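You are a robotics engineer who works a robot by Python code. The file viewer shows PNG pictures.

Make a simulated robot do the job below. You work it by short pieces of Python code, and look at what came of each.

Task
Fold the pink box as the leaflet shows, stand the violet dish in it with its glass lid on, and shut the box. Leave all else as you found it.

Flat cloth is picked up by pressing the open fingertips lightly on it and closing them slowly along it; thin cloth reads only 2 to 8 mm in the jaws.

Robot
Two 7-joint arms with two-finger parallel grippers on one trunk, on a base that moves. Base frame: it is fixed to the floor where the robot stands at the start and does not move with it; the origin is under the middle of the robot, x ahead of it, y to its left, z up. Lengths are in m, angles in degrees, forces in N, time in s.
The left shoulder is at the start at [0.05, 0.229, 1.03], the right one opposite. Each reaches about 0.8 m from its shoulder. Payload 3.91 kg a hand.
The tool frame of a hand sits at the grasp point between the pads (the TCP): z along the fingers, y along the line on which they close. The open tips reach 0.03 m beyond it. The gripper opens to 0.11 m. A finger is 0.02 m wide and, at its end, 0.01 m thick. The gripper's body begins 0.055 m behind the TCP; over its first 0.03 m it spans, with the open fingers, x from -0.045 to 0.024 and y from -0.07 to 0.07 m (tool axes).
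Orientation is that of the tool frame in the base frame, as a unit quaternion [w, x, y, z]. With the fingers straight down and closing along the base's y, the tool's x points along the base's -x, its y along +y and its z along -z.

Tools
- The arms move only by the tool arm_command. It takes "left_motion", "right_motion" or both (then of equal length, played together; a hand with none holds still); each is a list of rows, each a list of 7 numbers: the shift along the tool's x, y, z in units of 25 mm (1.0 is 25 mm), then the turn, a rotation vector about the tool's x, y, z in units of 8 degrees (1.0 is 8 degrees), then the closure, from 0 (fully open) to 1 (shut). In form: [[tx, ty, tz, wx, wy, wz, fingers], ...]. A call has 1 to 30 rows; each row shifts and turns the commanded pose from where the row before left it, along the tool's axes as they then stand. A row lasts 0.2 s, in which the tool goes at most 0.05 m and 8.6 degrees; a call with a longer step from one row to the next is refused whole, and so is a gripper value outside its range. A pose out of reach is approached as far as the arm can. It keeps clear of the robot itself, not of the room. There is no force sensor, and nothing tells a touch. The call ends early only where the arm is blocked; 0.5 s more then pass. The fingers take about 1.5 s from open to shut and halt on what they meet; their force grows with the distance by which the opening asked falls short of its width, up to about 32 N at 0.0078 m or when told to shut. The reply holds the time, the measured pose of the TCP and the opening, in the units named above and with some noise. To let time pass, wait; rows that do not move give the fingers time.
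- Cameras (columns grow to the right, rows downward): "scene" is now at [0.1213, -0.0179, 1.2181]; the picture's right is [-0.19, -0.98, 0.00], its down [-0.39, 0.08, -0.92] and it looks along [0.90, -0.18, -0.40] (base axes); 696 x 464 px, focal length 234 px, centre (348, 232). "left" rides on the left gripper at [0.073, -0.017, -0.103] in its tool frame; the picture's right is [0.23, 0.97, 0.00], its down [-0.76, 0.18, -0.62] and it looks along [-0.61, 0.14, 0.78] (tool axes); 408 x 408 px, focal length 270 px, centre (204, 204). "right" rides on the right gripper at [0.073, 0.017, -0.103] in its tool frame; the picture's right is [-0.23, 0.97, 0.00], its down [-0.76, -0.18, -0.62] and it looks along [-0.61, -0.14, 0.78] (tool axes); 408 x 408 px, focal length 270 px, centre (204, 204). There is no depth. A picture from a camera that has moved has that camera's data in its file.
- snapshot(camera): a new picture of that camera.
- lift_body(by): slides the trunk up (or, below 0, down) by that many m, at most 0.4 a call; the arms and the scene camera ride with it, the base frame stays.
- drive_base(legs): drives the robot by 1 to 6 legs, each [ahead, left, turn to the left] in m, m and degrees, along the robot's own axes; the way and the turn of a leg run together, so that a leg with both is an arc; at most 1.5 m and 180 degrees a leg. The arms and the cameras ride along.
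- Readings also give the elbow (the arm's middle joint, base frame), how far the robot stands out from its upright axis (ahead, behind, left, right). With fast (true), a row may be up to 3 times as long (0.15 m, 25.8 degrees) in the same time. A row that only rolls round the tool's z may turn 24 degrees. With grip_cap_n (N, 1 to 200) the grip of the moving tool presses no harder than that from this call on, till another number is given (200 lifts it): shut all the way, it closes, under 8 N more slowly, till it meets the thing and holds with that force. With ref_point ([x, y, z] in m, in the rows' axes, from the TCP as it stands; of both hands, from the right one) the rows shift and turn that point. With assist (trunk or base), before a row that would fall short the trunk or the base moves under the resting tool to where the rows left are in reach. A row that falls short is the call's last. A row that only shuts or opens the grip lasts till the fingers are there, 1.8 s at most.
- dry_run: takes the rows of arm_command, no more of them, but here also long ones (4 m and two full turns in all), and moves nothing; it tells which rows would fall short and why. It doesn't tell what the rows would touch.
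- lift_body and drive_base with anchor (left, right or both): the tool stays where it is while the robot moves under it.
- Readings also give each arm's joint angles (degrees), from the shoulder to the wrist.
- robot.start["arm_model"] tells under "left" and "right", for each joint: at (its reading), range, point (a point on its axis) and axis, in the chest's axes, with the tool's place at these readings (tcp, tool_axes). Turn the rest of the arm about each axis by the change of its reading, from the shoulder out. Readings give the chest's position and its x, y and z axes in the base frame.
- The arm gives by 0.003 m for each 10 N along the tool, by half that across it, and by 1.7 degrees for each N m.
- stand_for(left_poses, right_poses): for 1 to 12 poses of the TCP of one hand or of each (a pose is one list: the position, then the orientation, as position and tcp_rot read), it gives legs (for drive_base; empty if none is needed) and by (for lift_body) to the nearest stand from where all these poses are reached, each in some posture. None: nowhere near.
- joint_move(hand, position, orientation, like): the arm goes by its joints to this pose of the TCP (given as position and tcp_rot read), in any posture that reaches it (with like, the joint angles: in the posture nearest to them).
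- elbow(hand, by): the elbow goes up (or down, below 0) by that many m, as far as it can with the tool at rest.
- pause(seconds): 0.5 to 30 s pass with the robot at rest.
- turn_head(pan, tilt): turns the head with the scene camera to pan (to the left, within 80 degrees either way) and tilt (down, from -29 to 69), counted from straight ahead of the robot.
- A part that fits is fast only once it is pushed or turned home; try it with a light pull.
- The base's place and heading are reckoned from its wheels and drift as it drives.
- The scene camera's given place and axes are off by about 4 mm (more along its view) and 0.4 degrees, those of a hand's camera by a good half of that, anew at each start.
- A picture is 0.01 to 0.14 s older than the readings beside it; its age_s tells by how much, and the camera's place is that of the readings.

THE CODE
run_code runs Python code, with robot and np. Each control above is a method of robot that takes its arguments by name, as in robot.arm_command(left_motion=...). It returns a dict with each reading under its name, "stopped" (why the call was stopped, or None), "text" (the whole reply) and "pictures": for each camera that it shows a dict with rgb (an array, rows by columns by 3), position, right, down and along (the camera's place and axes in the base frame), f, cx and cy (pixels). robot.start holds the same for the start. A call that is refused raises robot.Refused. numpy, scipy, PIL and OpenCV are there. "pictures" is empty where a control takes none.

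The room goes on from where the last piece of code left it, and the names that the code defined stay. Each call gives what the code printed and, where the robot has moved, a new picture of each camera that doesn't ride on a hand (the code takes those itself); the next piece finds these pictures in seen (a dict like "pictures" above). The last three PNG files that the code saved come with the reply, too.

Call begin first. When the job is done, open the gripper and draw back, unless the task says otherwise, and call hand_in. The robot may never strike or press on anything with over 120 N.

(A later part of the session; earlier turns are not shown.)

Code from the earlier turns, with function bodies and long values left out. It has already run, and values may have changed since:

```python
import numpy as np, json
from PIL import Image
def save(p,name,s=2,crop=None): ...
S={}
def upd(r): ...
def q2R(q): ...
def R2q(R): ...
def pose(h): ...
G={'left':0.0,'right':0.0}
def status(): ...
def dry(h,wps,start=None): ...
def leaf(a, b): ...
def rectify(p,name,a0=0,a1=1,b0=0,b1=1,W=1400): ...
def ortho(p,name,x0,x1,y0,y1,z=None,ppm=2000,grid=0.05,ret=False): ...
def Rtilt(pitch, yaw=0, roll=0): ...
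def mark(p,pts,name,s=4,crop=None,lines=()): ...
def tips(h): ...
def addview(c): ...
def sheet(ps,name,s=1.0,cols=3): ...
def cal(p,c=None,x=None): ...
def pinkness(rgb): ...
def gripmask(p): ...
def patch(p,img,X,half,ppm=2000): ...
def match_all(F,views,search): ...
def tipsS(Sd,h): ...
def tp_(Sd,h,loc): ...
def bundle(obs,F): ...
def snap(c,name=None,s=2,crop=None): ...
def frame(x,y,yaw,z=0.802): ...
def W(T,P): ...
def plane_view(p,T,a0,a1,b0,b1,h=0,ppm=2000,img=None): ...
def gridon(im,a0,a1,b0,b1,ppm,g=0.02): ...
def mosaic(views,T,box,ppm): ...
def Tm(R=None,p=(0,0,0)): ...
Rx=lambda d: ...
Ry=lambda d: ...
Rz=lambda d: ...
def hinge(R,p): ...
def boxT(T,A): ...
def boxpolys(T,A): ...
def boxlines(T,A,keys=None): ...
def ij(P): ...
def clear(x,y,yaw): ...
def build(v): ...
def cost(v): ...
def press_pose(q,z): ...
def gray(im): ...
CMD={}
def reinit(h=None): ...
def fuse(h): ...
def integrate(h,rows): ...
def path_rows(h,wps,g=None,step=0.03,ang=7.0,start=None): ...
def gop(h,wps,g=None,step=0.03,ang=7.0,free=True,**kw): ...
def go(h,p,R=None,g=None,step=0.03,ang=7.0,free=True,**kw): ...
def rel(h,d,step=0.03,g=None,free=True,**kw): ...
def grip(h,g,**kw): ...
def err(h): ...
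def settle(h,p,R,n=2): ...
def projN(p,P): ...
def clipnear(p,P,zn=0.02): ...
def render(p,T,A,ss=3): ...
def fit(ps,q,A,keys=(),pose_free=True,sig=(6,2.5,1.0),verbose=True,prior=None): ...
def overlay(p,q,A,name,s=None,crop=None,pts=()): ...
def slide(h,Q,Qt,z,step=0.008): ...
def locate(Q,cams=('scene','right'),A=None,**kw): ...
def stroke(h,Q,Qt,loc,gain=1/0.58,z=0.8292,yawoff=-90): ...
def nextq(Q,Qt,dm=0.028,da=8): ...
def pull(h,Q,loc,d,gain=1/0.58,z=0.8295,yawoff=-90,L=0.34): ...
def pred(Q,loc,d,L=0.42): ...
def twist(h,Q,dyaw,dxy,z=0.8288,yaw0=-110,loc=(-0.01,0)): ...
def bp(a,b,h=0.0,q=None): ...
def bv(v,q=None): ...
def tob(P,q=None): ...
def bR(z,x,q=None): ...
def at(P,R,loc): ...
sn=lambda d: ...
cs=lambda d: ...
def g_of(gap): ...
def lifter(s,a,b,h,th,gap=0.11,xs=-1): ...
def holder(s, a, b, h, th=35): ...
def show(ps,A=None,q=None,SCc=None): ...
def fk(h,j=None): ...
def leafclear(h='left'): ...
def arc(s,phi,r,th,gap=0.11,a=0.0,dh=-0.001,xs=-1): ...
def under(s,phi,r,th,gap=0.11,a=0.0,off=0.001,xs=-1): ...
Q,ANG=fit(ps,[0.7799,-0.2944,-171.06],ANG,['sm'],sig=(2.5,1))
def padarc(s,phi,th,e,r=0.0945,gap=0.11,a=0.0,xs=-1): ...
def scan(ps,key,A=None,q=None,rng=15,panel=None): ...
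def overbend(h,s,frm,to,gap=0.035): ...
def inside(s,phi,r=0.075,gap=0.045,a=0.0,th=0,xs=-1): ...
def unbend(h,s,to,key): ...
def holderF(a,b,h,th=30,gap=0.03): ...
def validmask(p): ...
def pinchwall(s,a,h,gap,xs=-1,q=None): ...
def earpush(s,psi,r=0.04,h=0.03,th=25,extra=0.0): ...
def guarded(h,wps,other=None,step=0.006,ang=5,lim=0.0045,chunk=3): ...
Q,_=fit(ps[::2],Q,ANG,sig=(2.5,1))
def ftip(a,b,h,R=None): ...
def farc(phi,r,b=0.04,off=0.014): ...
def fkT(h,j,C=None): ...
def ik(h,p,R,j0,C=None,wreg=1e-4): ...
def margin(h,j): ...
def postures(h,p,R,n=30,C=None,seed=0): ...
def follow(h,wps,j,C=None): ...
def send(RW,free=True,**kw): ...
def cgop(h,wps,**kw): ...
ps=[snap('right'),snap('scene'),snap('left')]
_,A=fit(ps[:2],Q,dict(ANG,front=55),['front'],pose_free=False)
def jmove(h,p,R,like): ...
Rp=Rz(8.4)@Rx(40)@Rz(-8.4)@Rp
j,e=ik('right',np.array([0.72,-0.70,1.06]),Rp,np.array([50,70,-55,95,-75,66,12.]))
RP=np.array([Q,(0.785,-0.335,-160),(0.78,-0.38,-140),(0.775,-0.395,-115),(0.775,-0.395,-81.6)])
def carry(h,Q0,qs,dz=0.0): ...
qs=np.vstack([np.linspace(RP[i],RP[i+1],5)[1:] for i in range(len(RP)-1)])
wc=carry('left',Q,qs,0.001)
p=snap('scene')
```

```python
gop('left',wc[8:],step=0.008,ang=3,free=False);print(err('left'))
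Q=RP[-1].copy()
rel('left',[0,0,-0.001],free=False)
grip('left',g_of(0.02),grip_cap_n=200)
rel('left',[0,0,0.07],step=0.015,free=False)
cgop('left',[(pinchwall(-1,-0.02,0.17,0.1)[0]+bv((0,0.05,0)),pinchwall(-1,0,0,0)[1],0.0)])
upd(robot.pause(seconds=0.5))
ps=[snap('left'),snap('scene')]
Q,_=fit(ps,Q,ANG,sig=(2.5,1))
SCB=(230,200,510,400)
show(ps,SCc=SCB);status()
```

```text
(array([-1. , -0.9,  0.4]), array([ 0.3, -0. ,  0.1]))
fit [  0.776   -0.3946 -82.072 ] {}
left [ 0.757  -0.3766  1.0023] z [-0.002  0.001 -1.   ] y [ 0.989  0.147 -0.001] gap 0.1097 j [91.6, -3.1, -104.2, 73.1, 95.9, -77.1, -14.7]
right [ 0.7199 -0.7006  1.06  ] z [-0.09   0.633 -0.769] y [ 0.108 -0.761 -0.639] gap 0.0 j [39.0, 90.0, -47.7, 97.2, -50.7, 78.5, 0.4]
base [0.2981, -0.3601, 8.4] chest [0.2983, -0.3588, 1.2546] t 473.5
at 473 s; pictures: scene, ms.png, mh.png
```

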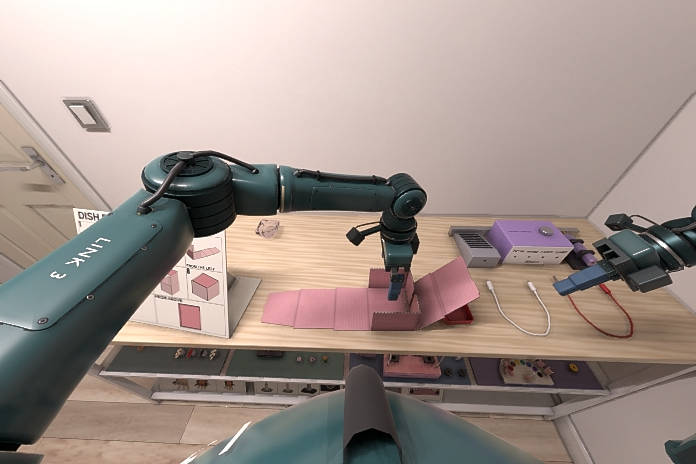

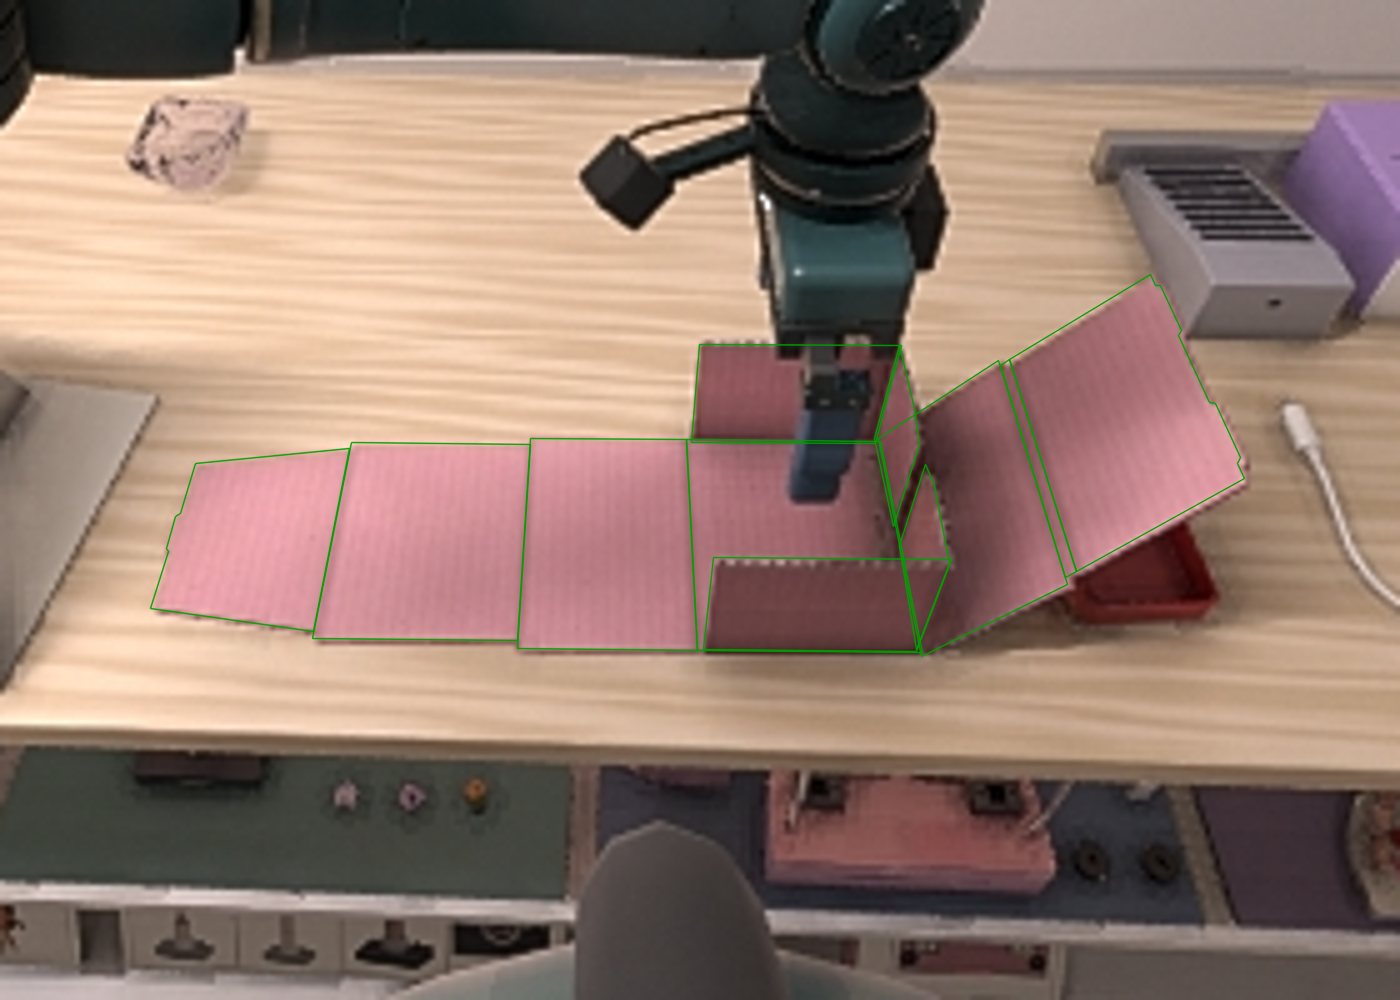

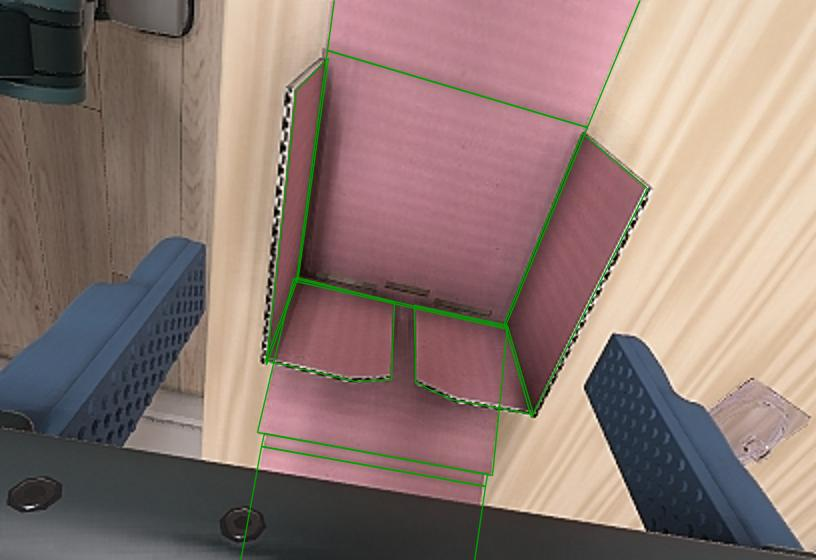

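```python
res=[]
for d in[(0,0,-0.03),(0.01,0.01,0),(-0.005,-0.015,0)]:
    rel('left',bv(d)); upd(robot.pause(seconds=0.5)); p=snap('left')
    q,_=fit([p],Q,ANG,sig=(1.5,0.8))
    res.append([*q]+[scan([p],k,q=q,rng=8) for k in('sm','sp','em','ep')])
print(np.round(res,4))
save(p,'a.png',4.5,(100,0,380,240))
```

```text
fit [  0.7765  -0.395  -81.6887] {}
sm [('left', 89.0, 30.0)]
sp [('left', 89.0, 30.0)]
em [('left', 89.0, 20.0)]
ep [('left', 90.0, 20.6)]
fit [  0.7771  -0.3947 -81.7118] {}
sm [('left', 88.5, 30.0)]
sp [('left', 89.0, 30.0)]
em [('left', 88.5, 20.4)]
ep [('left', 89.5, 21.8)]
fit [  0.7774  -0.395  -81.9383] {}
sm [('left', 89.0, 29.9)]
sp [('left', 89.0, 30.0)]
em [('left', 89.5, 19.5)]
ep [('left', 89.5, 22.4)]
[[  0.7765  -0.395  -81.6887  89.      89.      89.      90.    ]
 [  0.7771  -0.3947 -81.7118  88.5     89.      88.5     89.5   ]
 [  0.7774  -0.395  -81.9383  89.      89.      89.5     89.5   ]]
at 477 s; pictures: scene, a.png
```

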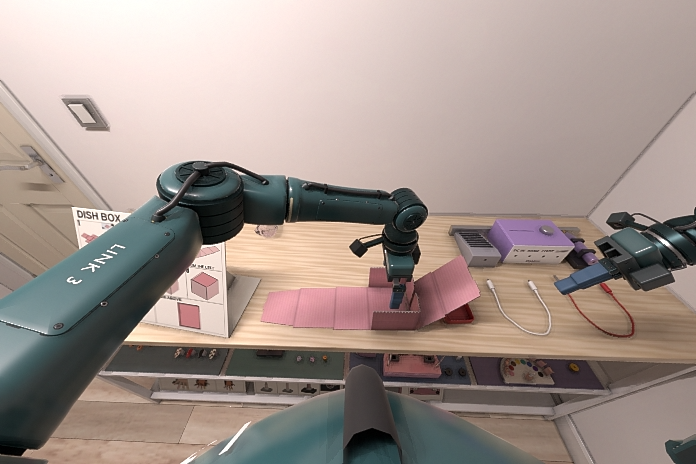

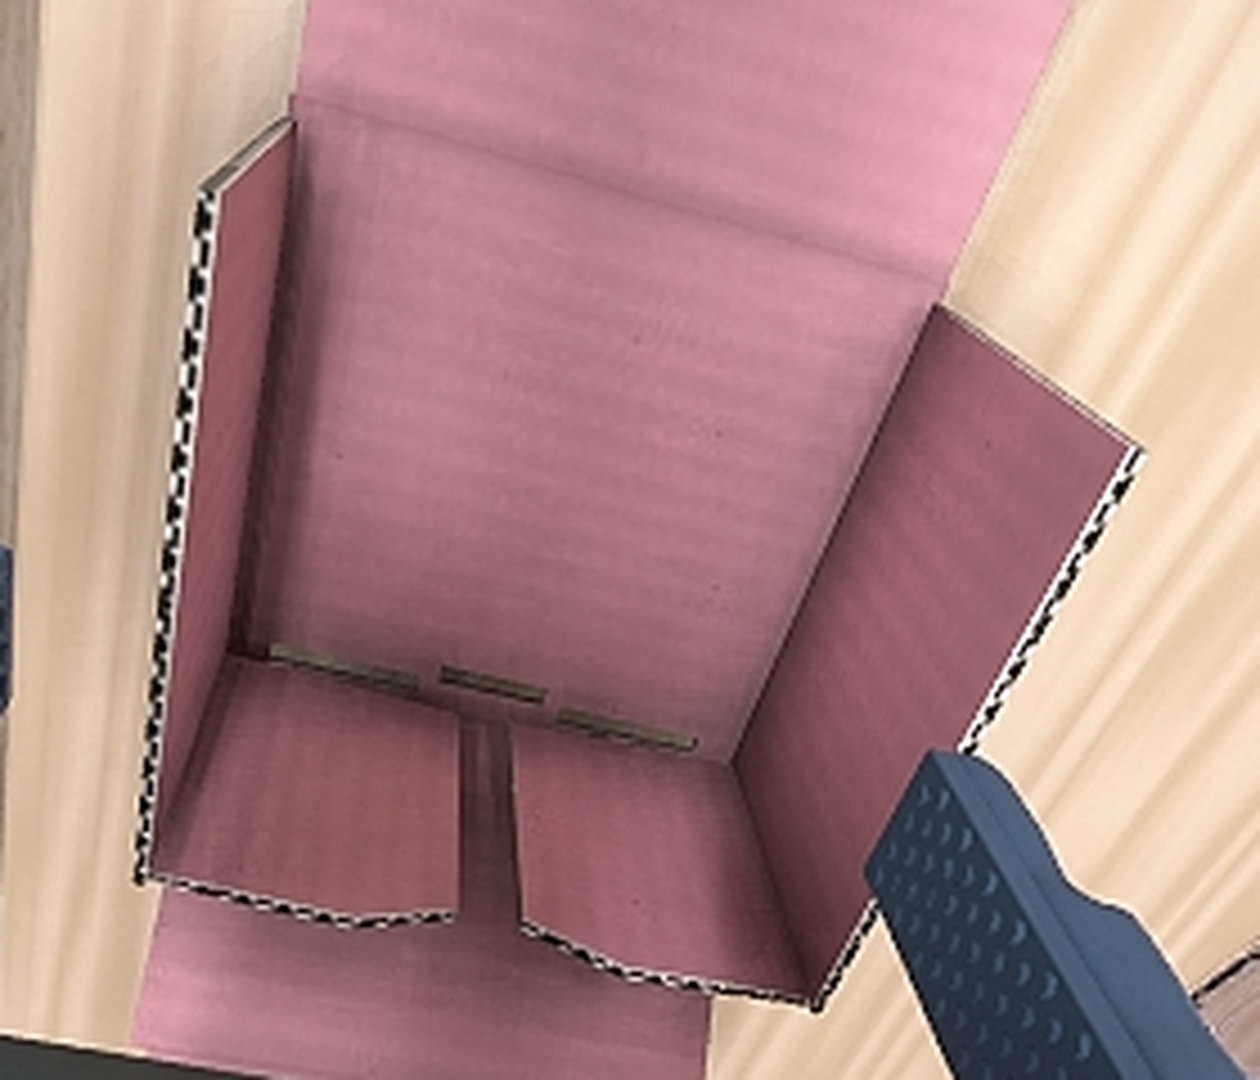

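```python
Q=np.array([0.777,-0.395,-81.8]);ANG.update(sm=89,sp=89,em=89,ep=89.5)
def holderB(a,b,h,th=45,gap=0.07):
    R=bR((sn(th),0,-cs(th)),(-1,0,0)); p,R=at(bp(a,b,h),R,(0.01,0,0.03)); return p,R,g_of(gap)
def roll(Pa,Ph,th,gap,b=0.0):
    R=bR((-sn(th),0,-cs(th)),(0,1,0)); sg=np.sign(R[:,1]@bv((cs(th),0,-sn(th))))
    p,R=at(bp(Pa,b,Ph),R,(0,sg*gap/2,0.03)); return p,R,g_of(gap)
cgop('left',[holderB(-0.10,0,0.13,30),holderB(-0.09,0,0.03),holderB(-0.04,0,0.008)],step=0.02);print(leafclear(),S['left_joint angles'])
settle('left',*holderB(-0.04,0,0.008)[:2],1)
plan=[roll(0.215,0.05,65,0.085),roll(0.12,0.07,65,0.085),roll(0.062,0.07,65,0.085),roll(0.062,0.07,30,0.085),roll(0.062,0.07,0,0.085),roll(0.062,0.02,0,0.01)]
print(dry('right',[roll(0.26,0.10,60,0.085)]+plan))
cgop('right',[roll(0.26,0.10,60,0.085),plan[0]],step=0.02); settle('right',*plan[0][:2],1)
print(S['right_joint angles'],S['right_elbow'])
ps=[snap('left'),snap('scene'),snap('right')]
show(ps,SCc=(290,200,570,400))
```

```text
0.15 [57.8, 17.4, -92.5, 68.7, 105.9, -36.2, -60.5]
every row is in reach
[38.6, 49.9, -49.3, 51.4, -48.4, 86.4, -20.6] [0.555, -0.7812, 1.0971]
at 485 s; pictures: scene, ms.png, mh.png
```

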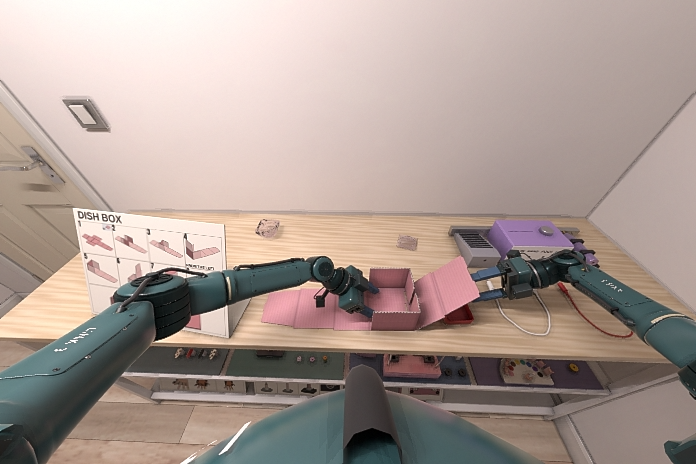

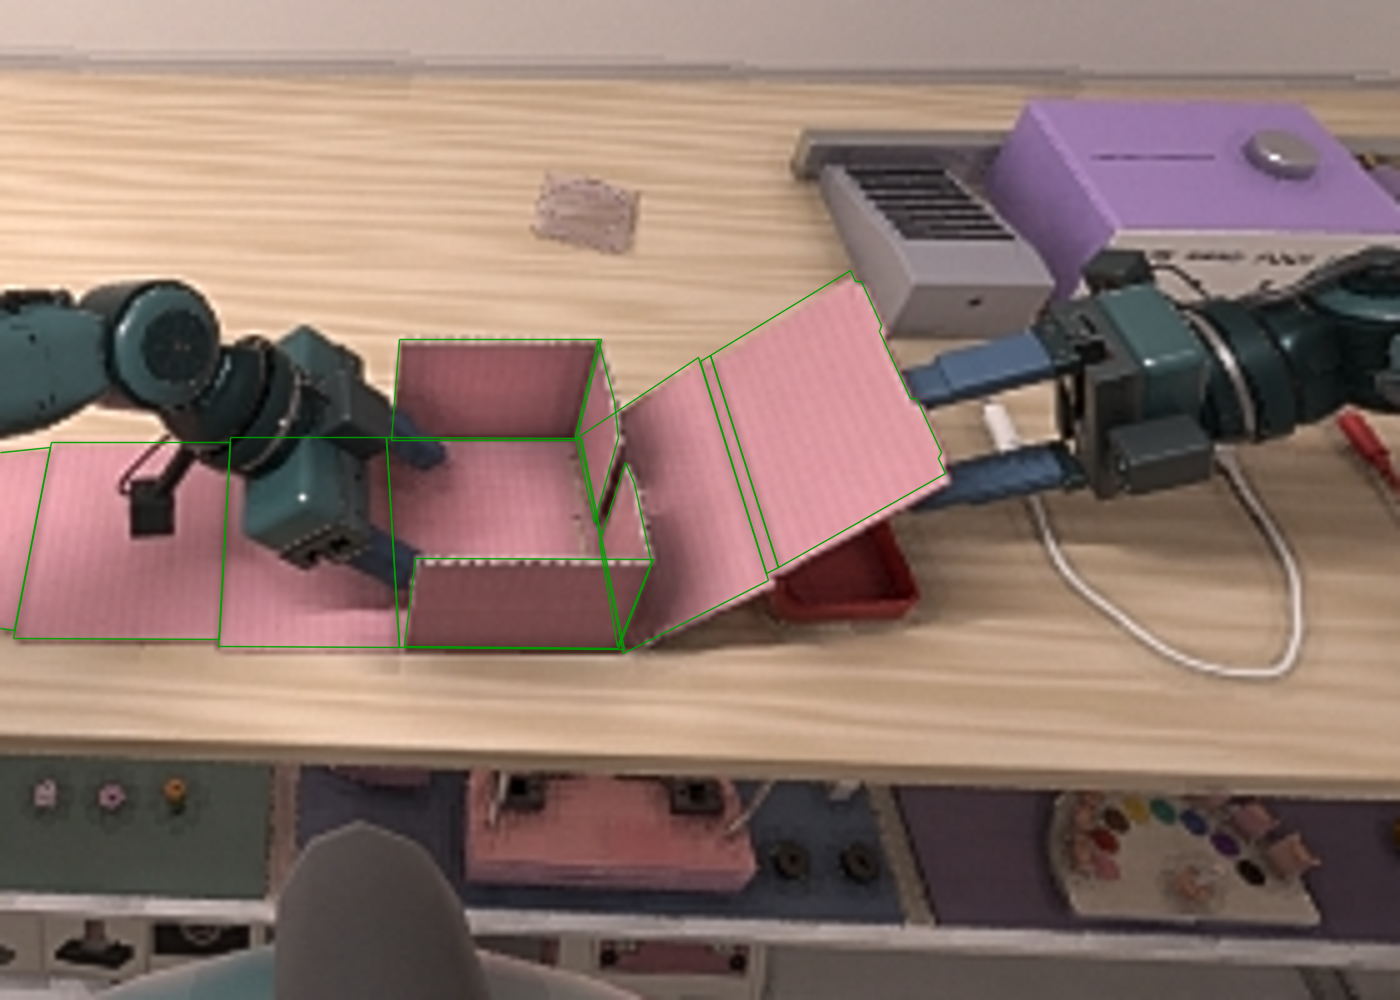

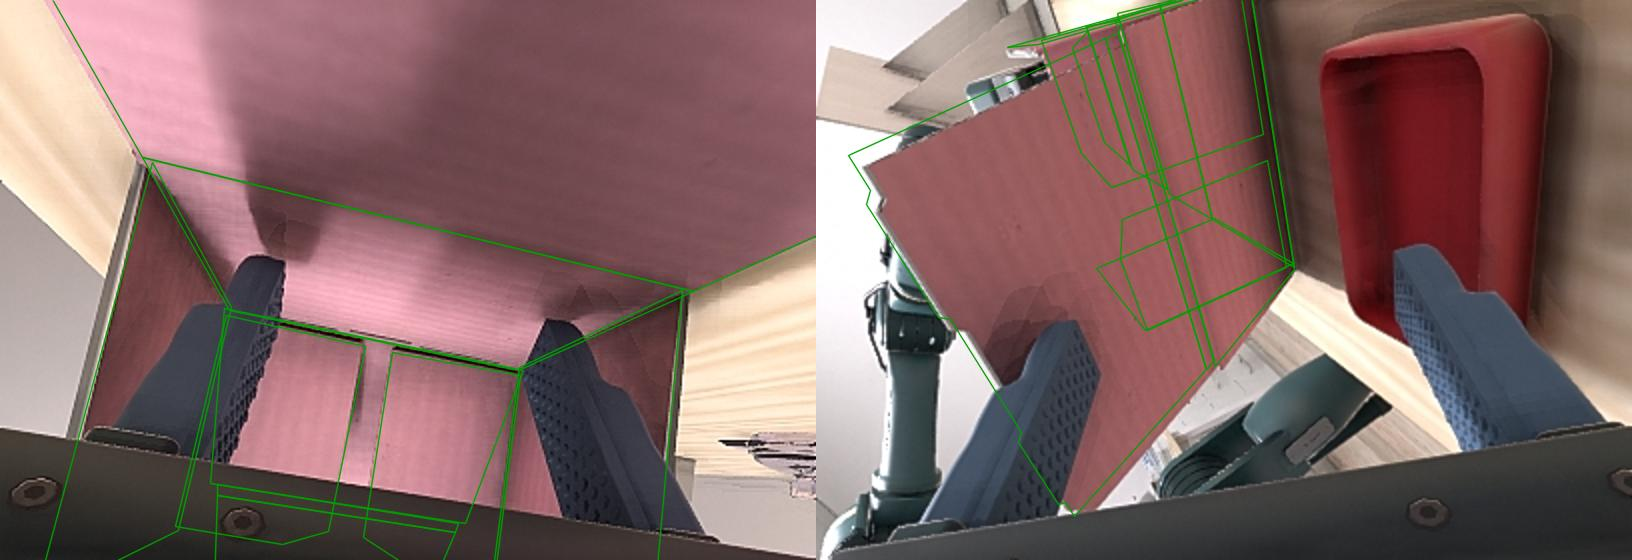

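```python
gop('left',[holderB(-0.04,0,-0.002)],step=0.004,free=False);print('hold',err('left'))
ok=guarded('right',[roll(0.17,0.058,65,0.085),roll(0.12,0.068,65,0.085),roll(0.064,0.07,65,0.085)],None,step=0.008)
print(ok,err('right'),err('left'))
ps=[snap('left'),snap('scene'),snap('right')]
_,A=fit(ps[1:],Q,dict(ANG,front=88,rim=17,inner=17),['inner'],pose_free=False,sig=(2.5,1))
SCB=(320,220,520,370)
def show(ps,A=None,q=None,SCc=None,s=None):
    q=Q if q is None else q;A=A or ANG
    for p in ps:
        if p['cam']=='scene':
            c=SCc or SCB; overlay(p,q,A,'ms.png',s or min(6,1200/(c[2]-c[0])),c)
    hs=[p for p in ps if p['cam']!='scene']
    if hs:
        ims=[]
        for p in hs:
            overlay(p,q,A,'tmp.jpg',1.8,(0,0,408,280)); ims.append(np.array(Image.open('tmp.jpg')))
        Image.fromarray(np.hstack(ims)).save('mh.png')
show(ps,A)
```

```text
hold (array([ 0.2, -2.4,  2.9]), array([-0.1, -0. , -0. ]))
True (array([-1.6, -1.8,  0.2]), array([-0.1, -0.2, -0.2])) (array([ 0.4, -1.9,  3.8]), array([-0.3, -0.1, -0. ]))
fit [  0.777  -0.395 -81.8  ] {'inner': 9.3}
at 493 s; pictures: scene, ms.png, mh.png
```

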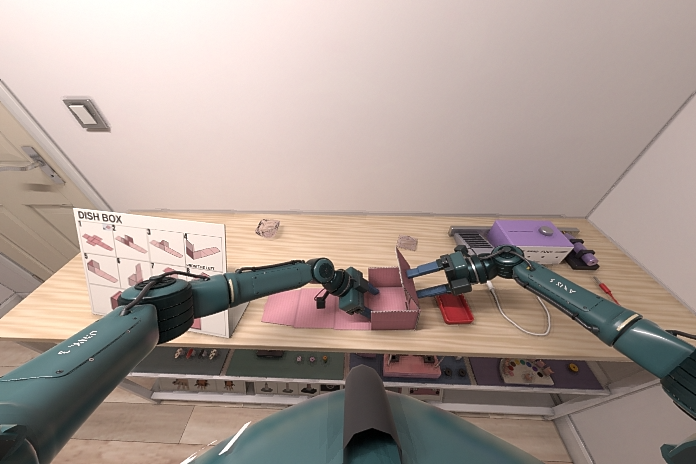

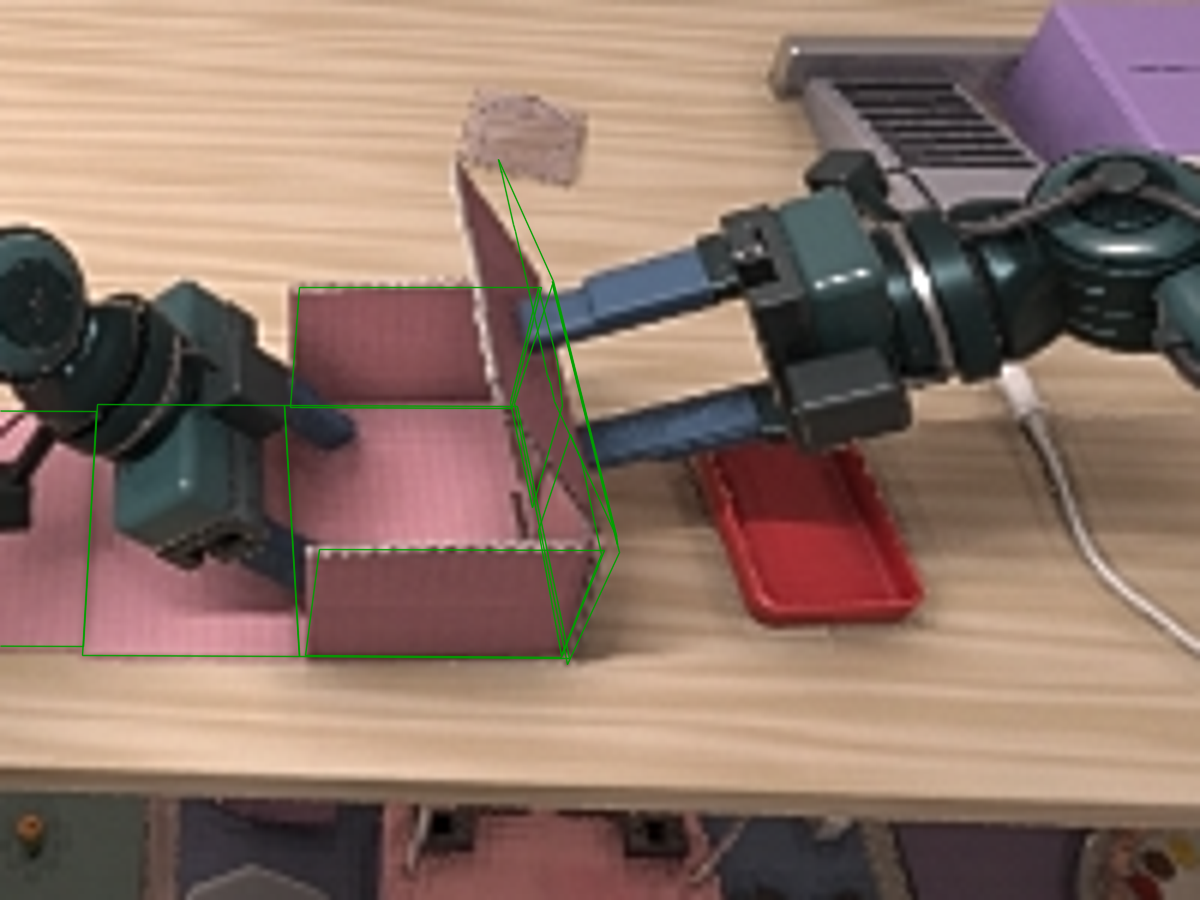

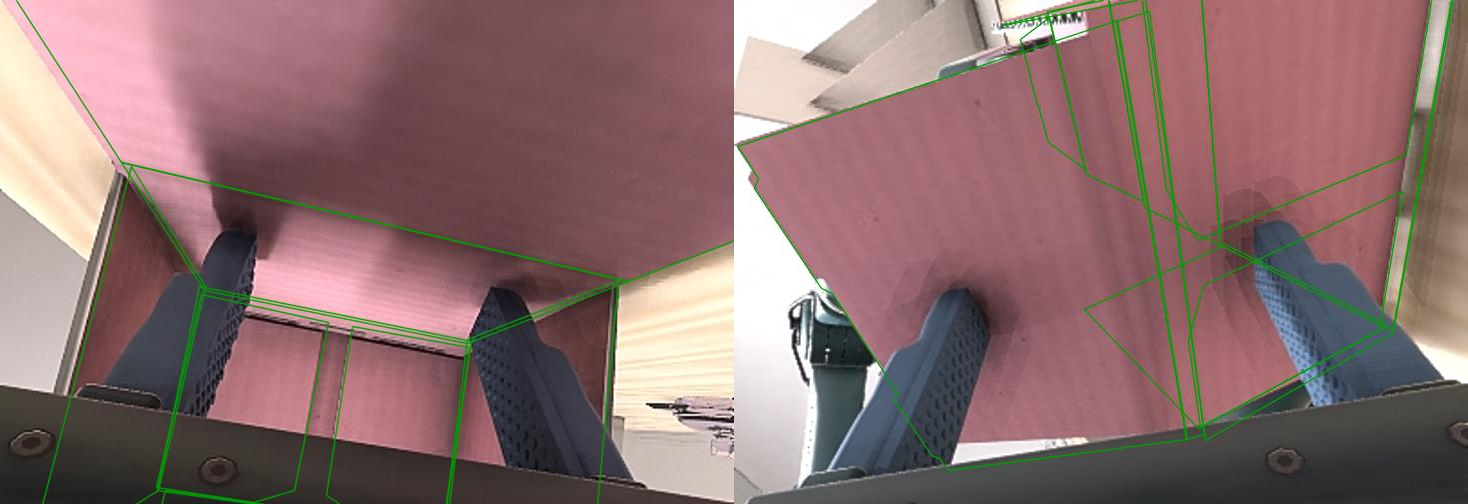

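```python
ok=guarded('right',[roll(0.064,0.07,th,0.085) for th in(58,51,44,37,30)],None,step=0.008)
print(ok,err('right'),err('left'))
ps=[snap('left'),snap('scene'),snap('right')]
_,A=fit(ps[1:],Q,dict(ANG,front=89,rim=38,inner=38),['inner'],pose_free=False,sig=(2.5,1))
show(ps,A)
```

```text
True (array([-0.3, -1. , -0.4]), array([ 0.3,  0.1, -0.1])) (array([ 0.2, -0.8,  1.5]), array([-0.3, -0. ,  0.1]))
fit [  0.777  -0.395 -81.8  ] {'inner': 40.8}
at 497 s; pictures: scene, ms.png, mh.png
```

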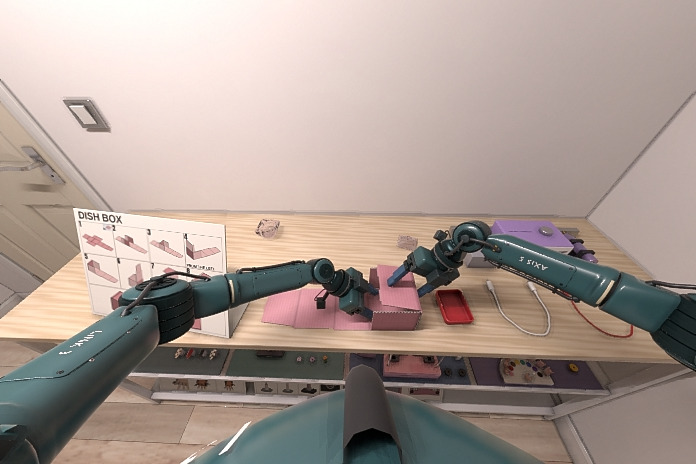

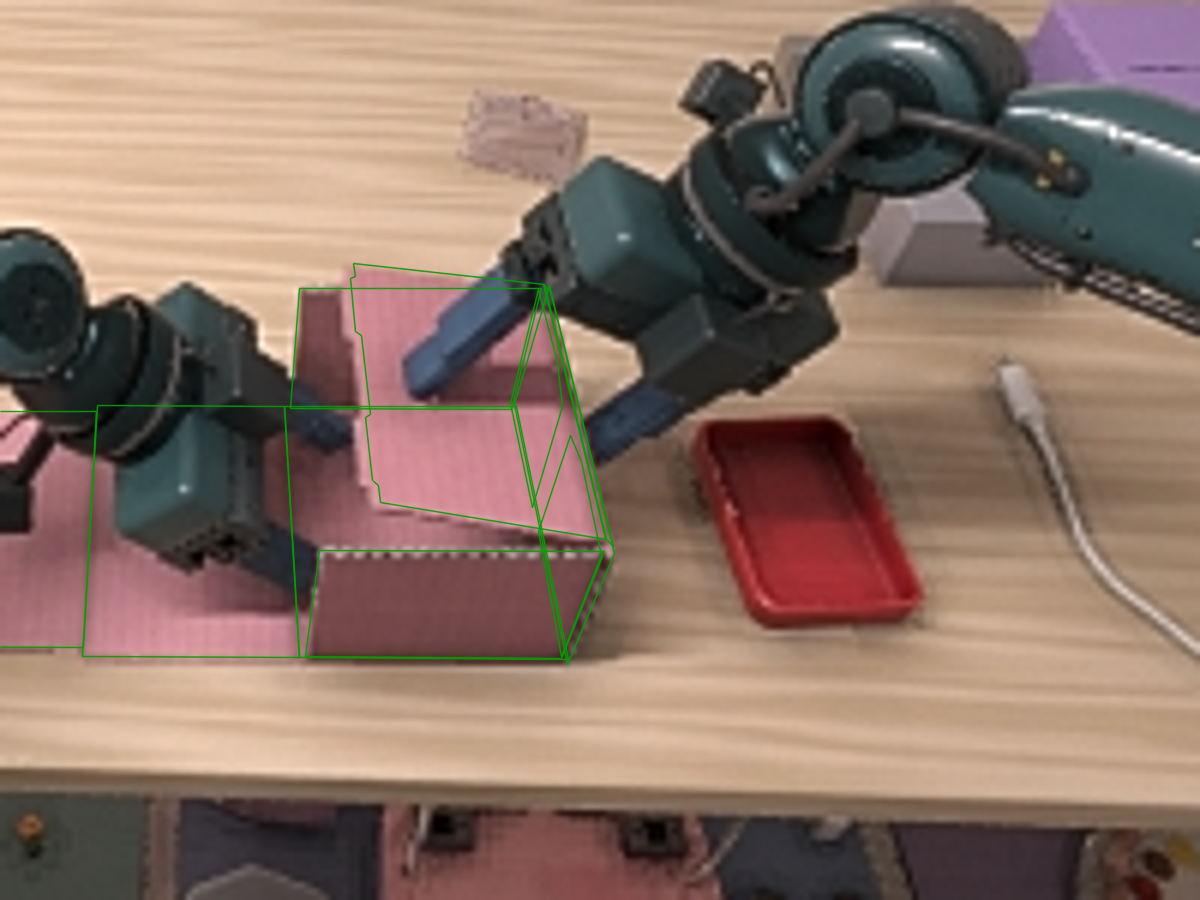

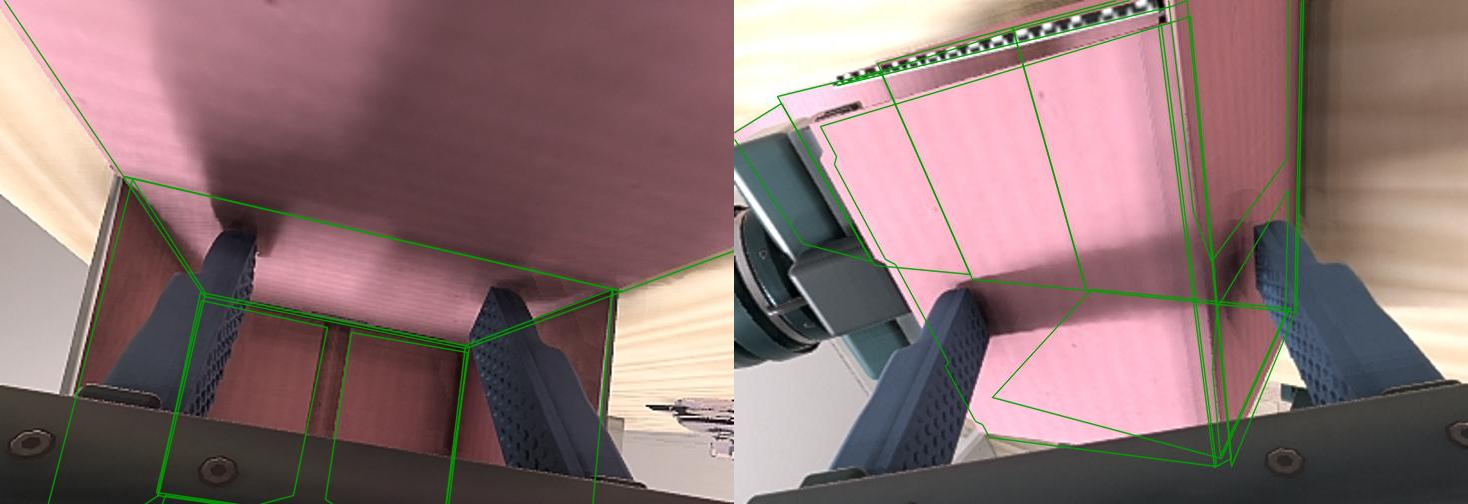

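```python
ok=guarded('right',[roll(0.063,0.07,th,0.085) for th in(24,18,12,6,0)],None,step=0.006,chunk=2)
print(ok,err('right'),err('left'))
ps=[snap('left'),snap('scene'),snap('right')]
A=dict(ANG,front=89,rim=55,inner=55)
A['inner']=scan(ps[2:],'inner',A)
show(ps,A)
```

```text
True (array([ 0.1, -0. ,  2.1]), array([ 0.4, -0.1, -0.2])) (array([ 0.2, -0.7,  1.5]), array([-0.3, -0. ,  0.1]))
inner [('right', 50.5, 19.8)]
at 501 s; pictures: scene, ms.png, mh.png
```

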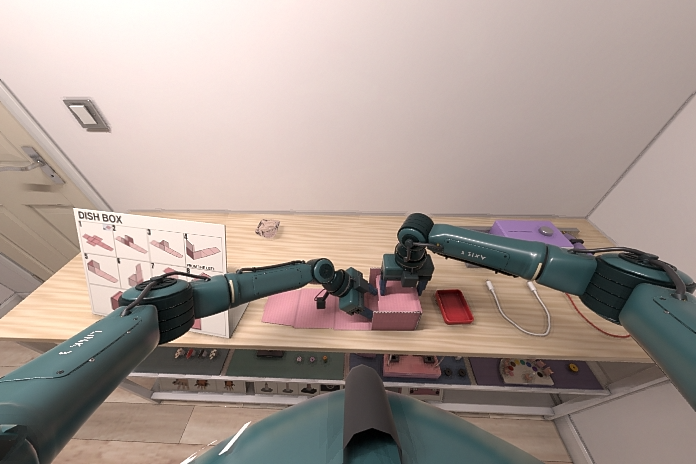

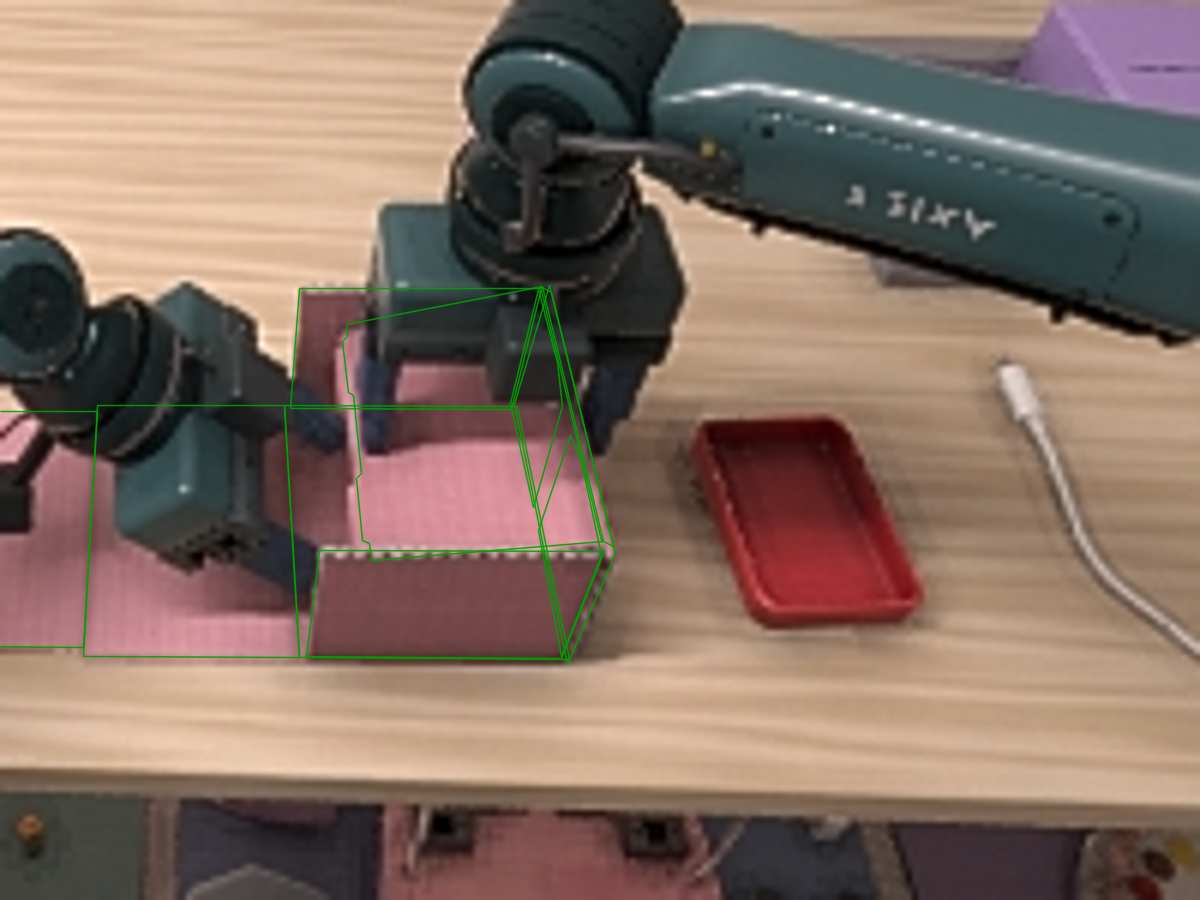

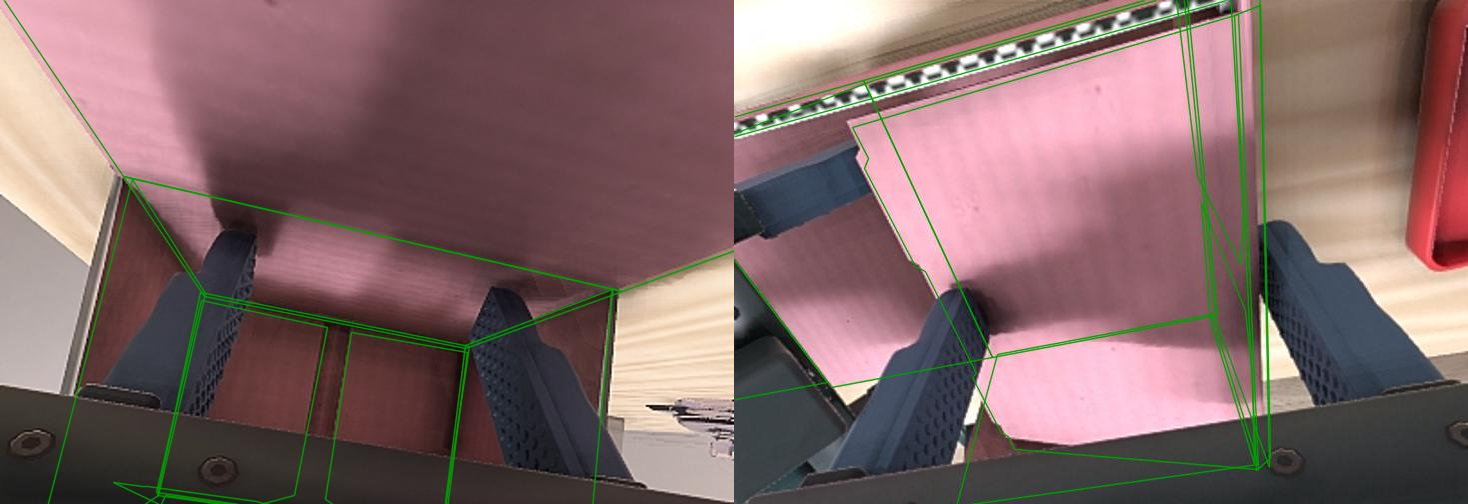

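```python
PA=0.062
def closestep(h,w_,lim=0.0045):
    g0=G[h]
    gop(h,[(w_[0],w_[1],g0)],step=0.006,free=False)
    grip(h,w_[2])
    e=np.linalg.norm(pose(h)[0]-CMD[h][0]); return e<lim
for be in(30,38,46,53,60,66,72):
    Ea=0.052-0.078*cs(be)-0.001*sn(be);Eh=0.098-0.078*sn(be)+0.001*cs(be)
    ok=closestep('right',roll(PA,Eh,0,PA-Ea))
    print(be,round(PA-Ea,4),S['right_finger_gap'],err('right')[0],err('left')[0])
    if not ok: break
ps=[snap('left'),snap('scene'),snap('right')]
A=dict(ANG,front=90,rim=81,inner=81)
show(ps,A)
```

```text
30 0.078 0.0782 [-0.4 -1.6  0.4] [ 0.2 -0.7  1.5]
38 0.0721 0.0731 [0.1 0.4 1.6] [ 0.2 -0.7  1.5]
46 0.0649 0.0632 [-0.3  0.2  1. ] [ 0.2 -0.7  1.5]
53 0.0577 0.0577 [-1.2 -0.2  0.6] [ 0.2 -0.7  1.5]
60 0.0499 0.0497 [-1.9 -0.9 -1.1] [ 0.2 -0.7  1.5]
66 0.0426 0.0429 [-2.4  0.4 -0.1] [ 0.2 -0.8  1.5]
72 0.0351 0.0351 [-1.   0.4  0.9] [ 0.2 -0.9  1.5]
at 511 s; pictures: scene, ms.png, mh.png
```

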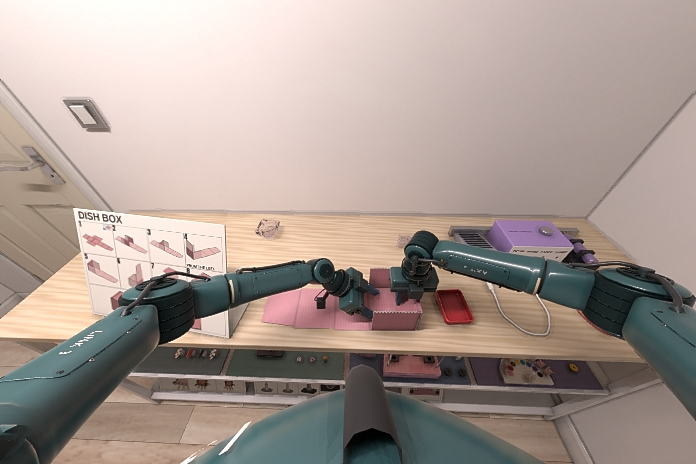

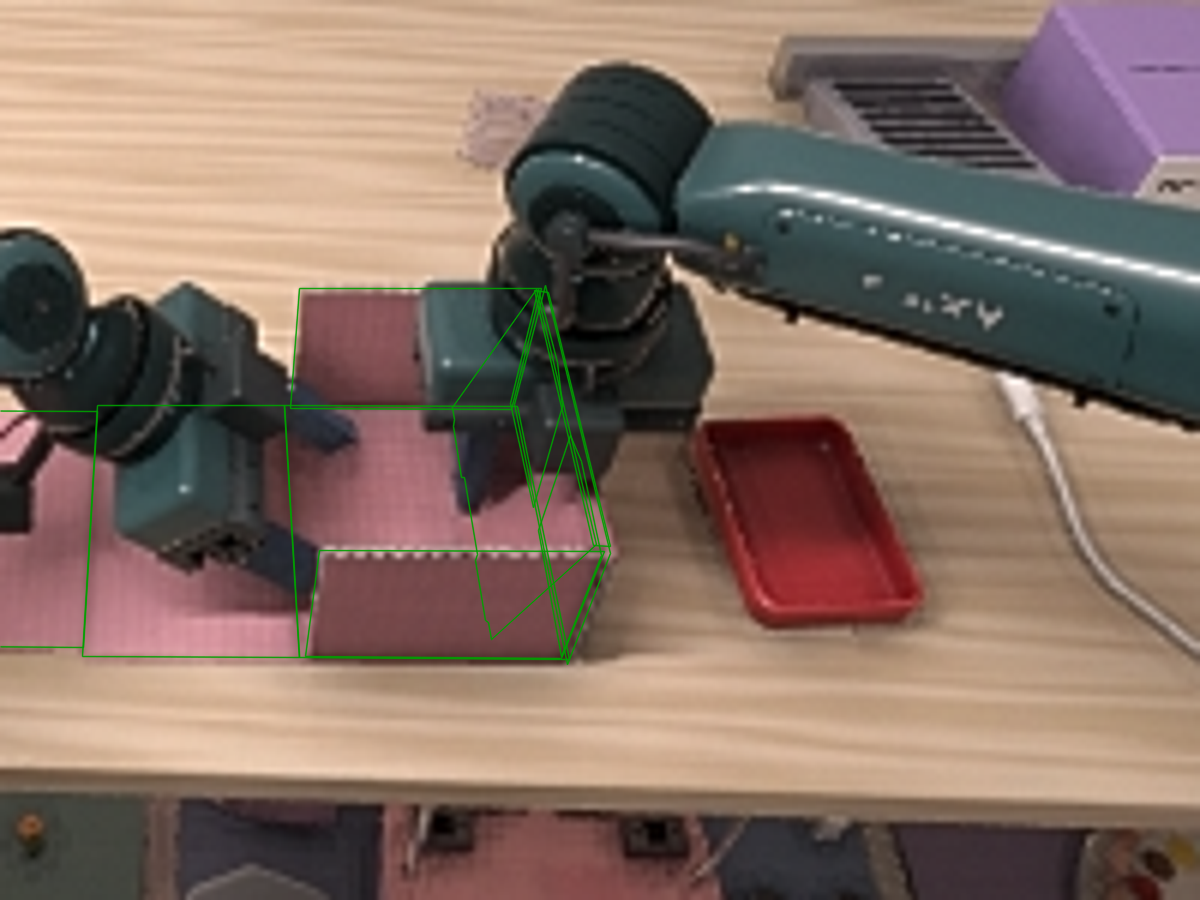

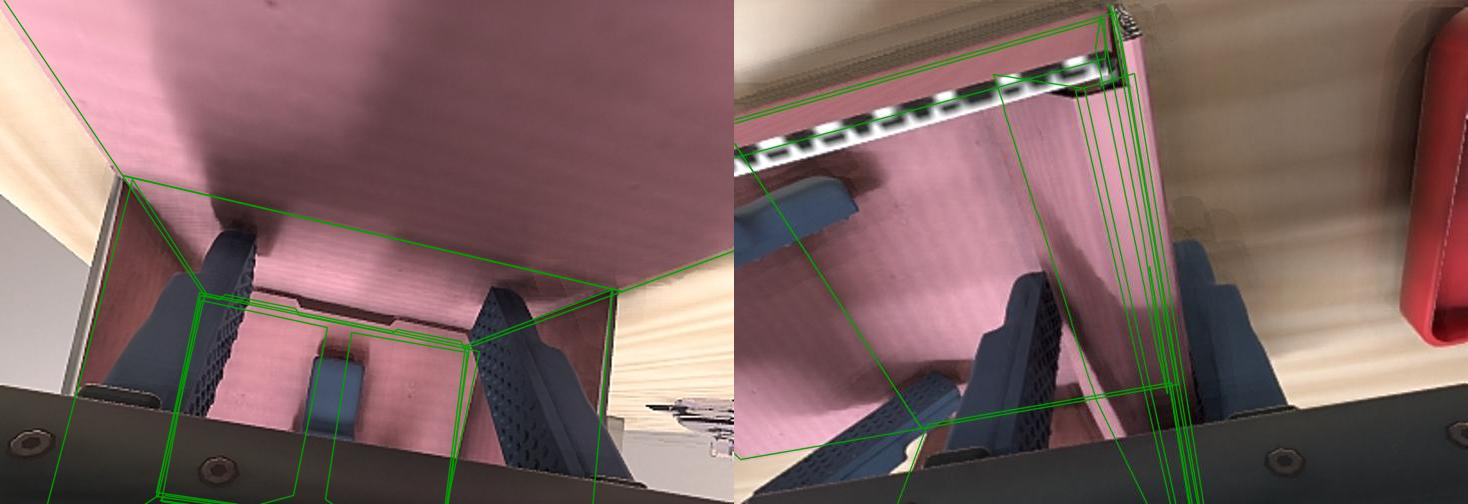

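```python
for gp,H in((0.028,0.0228),(0.022,0.0222),(0.017,0.022),(0.013,0.0215)):
    ok=closestep('right',roll(PA,H,0,gp))
    print(gp,S['right_finger_gap'],err('right')[0],err('left')[0])
    if not ok: break
ps=[snap('left'),snap('scene'),snap('right')]
save(ps[0],'a.png',5,(110,130,310,250)); save(ps[2],'b.png',3,(80,0,330,260))
```

```text
0.028 0.0296 [-0.6  0.7  1.3] [ 0.2 -1.3  1.5]
0.022 0.0259 [-0.3 -0.5  2.5] [ 0.8 -1.9  2.2]
0.017 0.0225 [-1.   0.9  1.7] [ 0.7 -1.8  2.2]
0.013 0.0194 [-0.8  1.8  3.4] [ 0.7 -2.1  2.2]
at 516 s; pictures: scene, a.png, b.png
```

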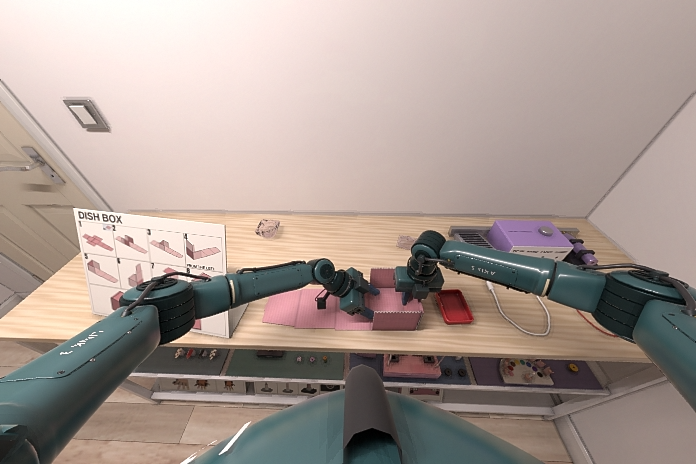

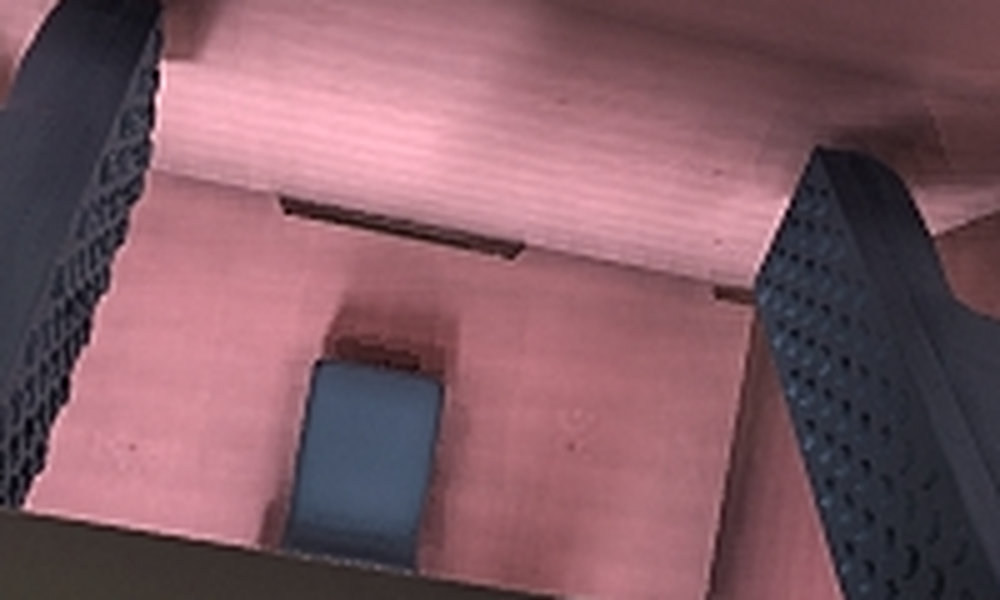

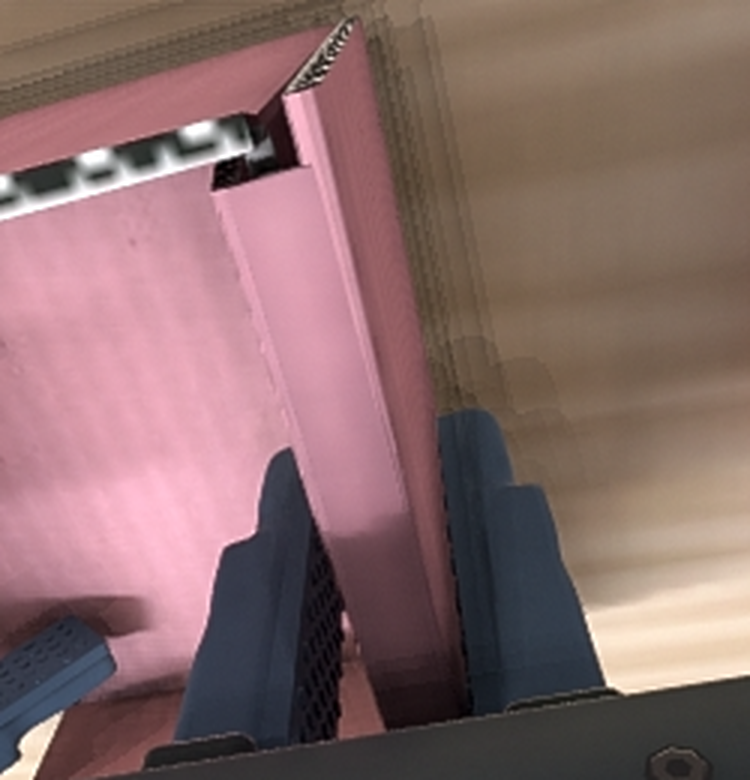

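```python
gop('right',[roll(PA-0.001,0.0245,0,0.013)],step=0.002,free=False);print(S['right_finger_gap'],err('right')[0],err('left')[0])
upd(robot.pause(seconds=0.5));print(S['right_finger_gap'],err('right')[0],err('left')[0])
ps=[snap('left'),snap('scene'),snap('right')]
save(ps[0],'a.png',5,(110,130,310,250)); save(ps[2],'b.png',3,(80,0,330,260))
```

```text
0.0181 [-0.2 -0.4  1.9] [ 0.8 -2.1  2.3]
0.018 [ 0.  -0.5  1.7] [ 0.8 -2.1  2.2]
at 517 s; pictures: scene, a.png, b.png
```

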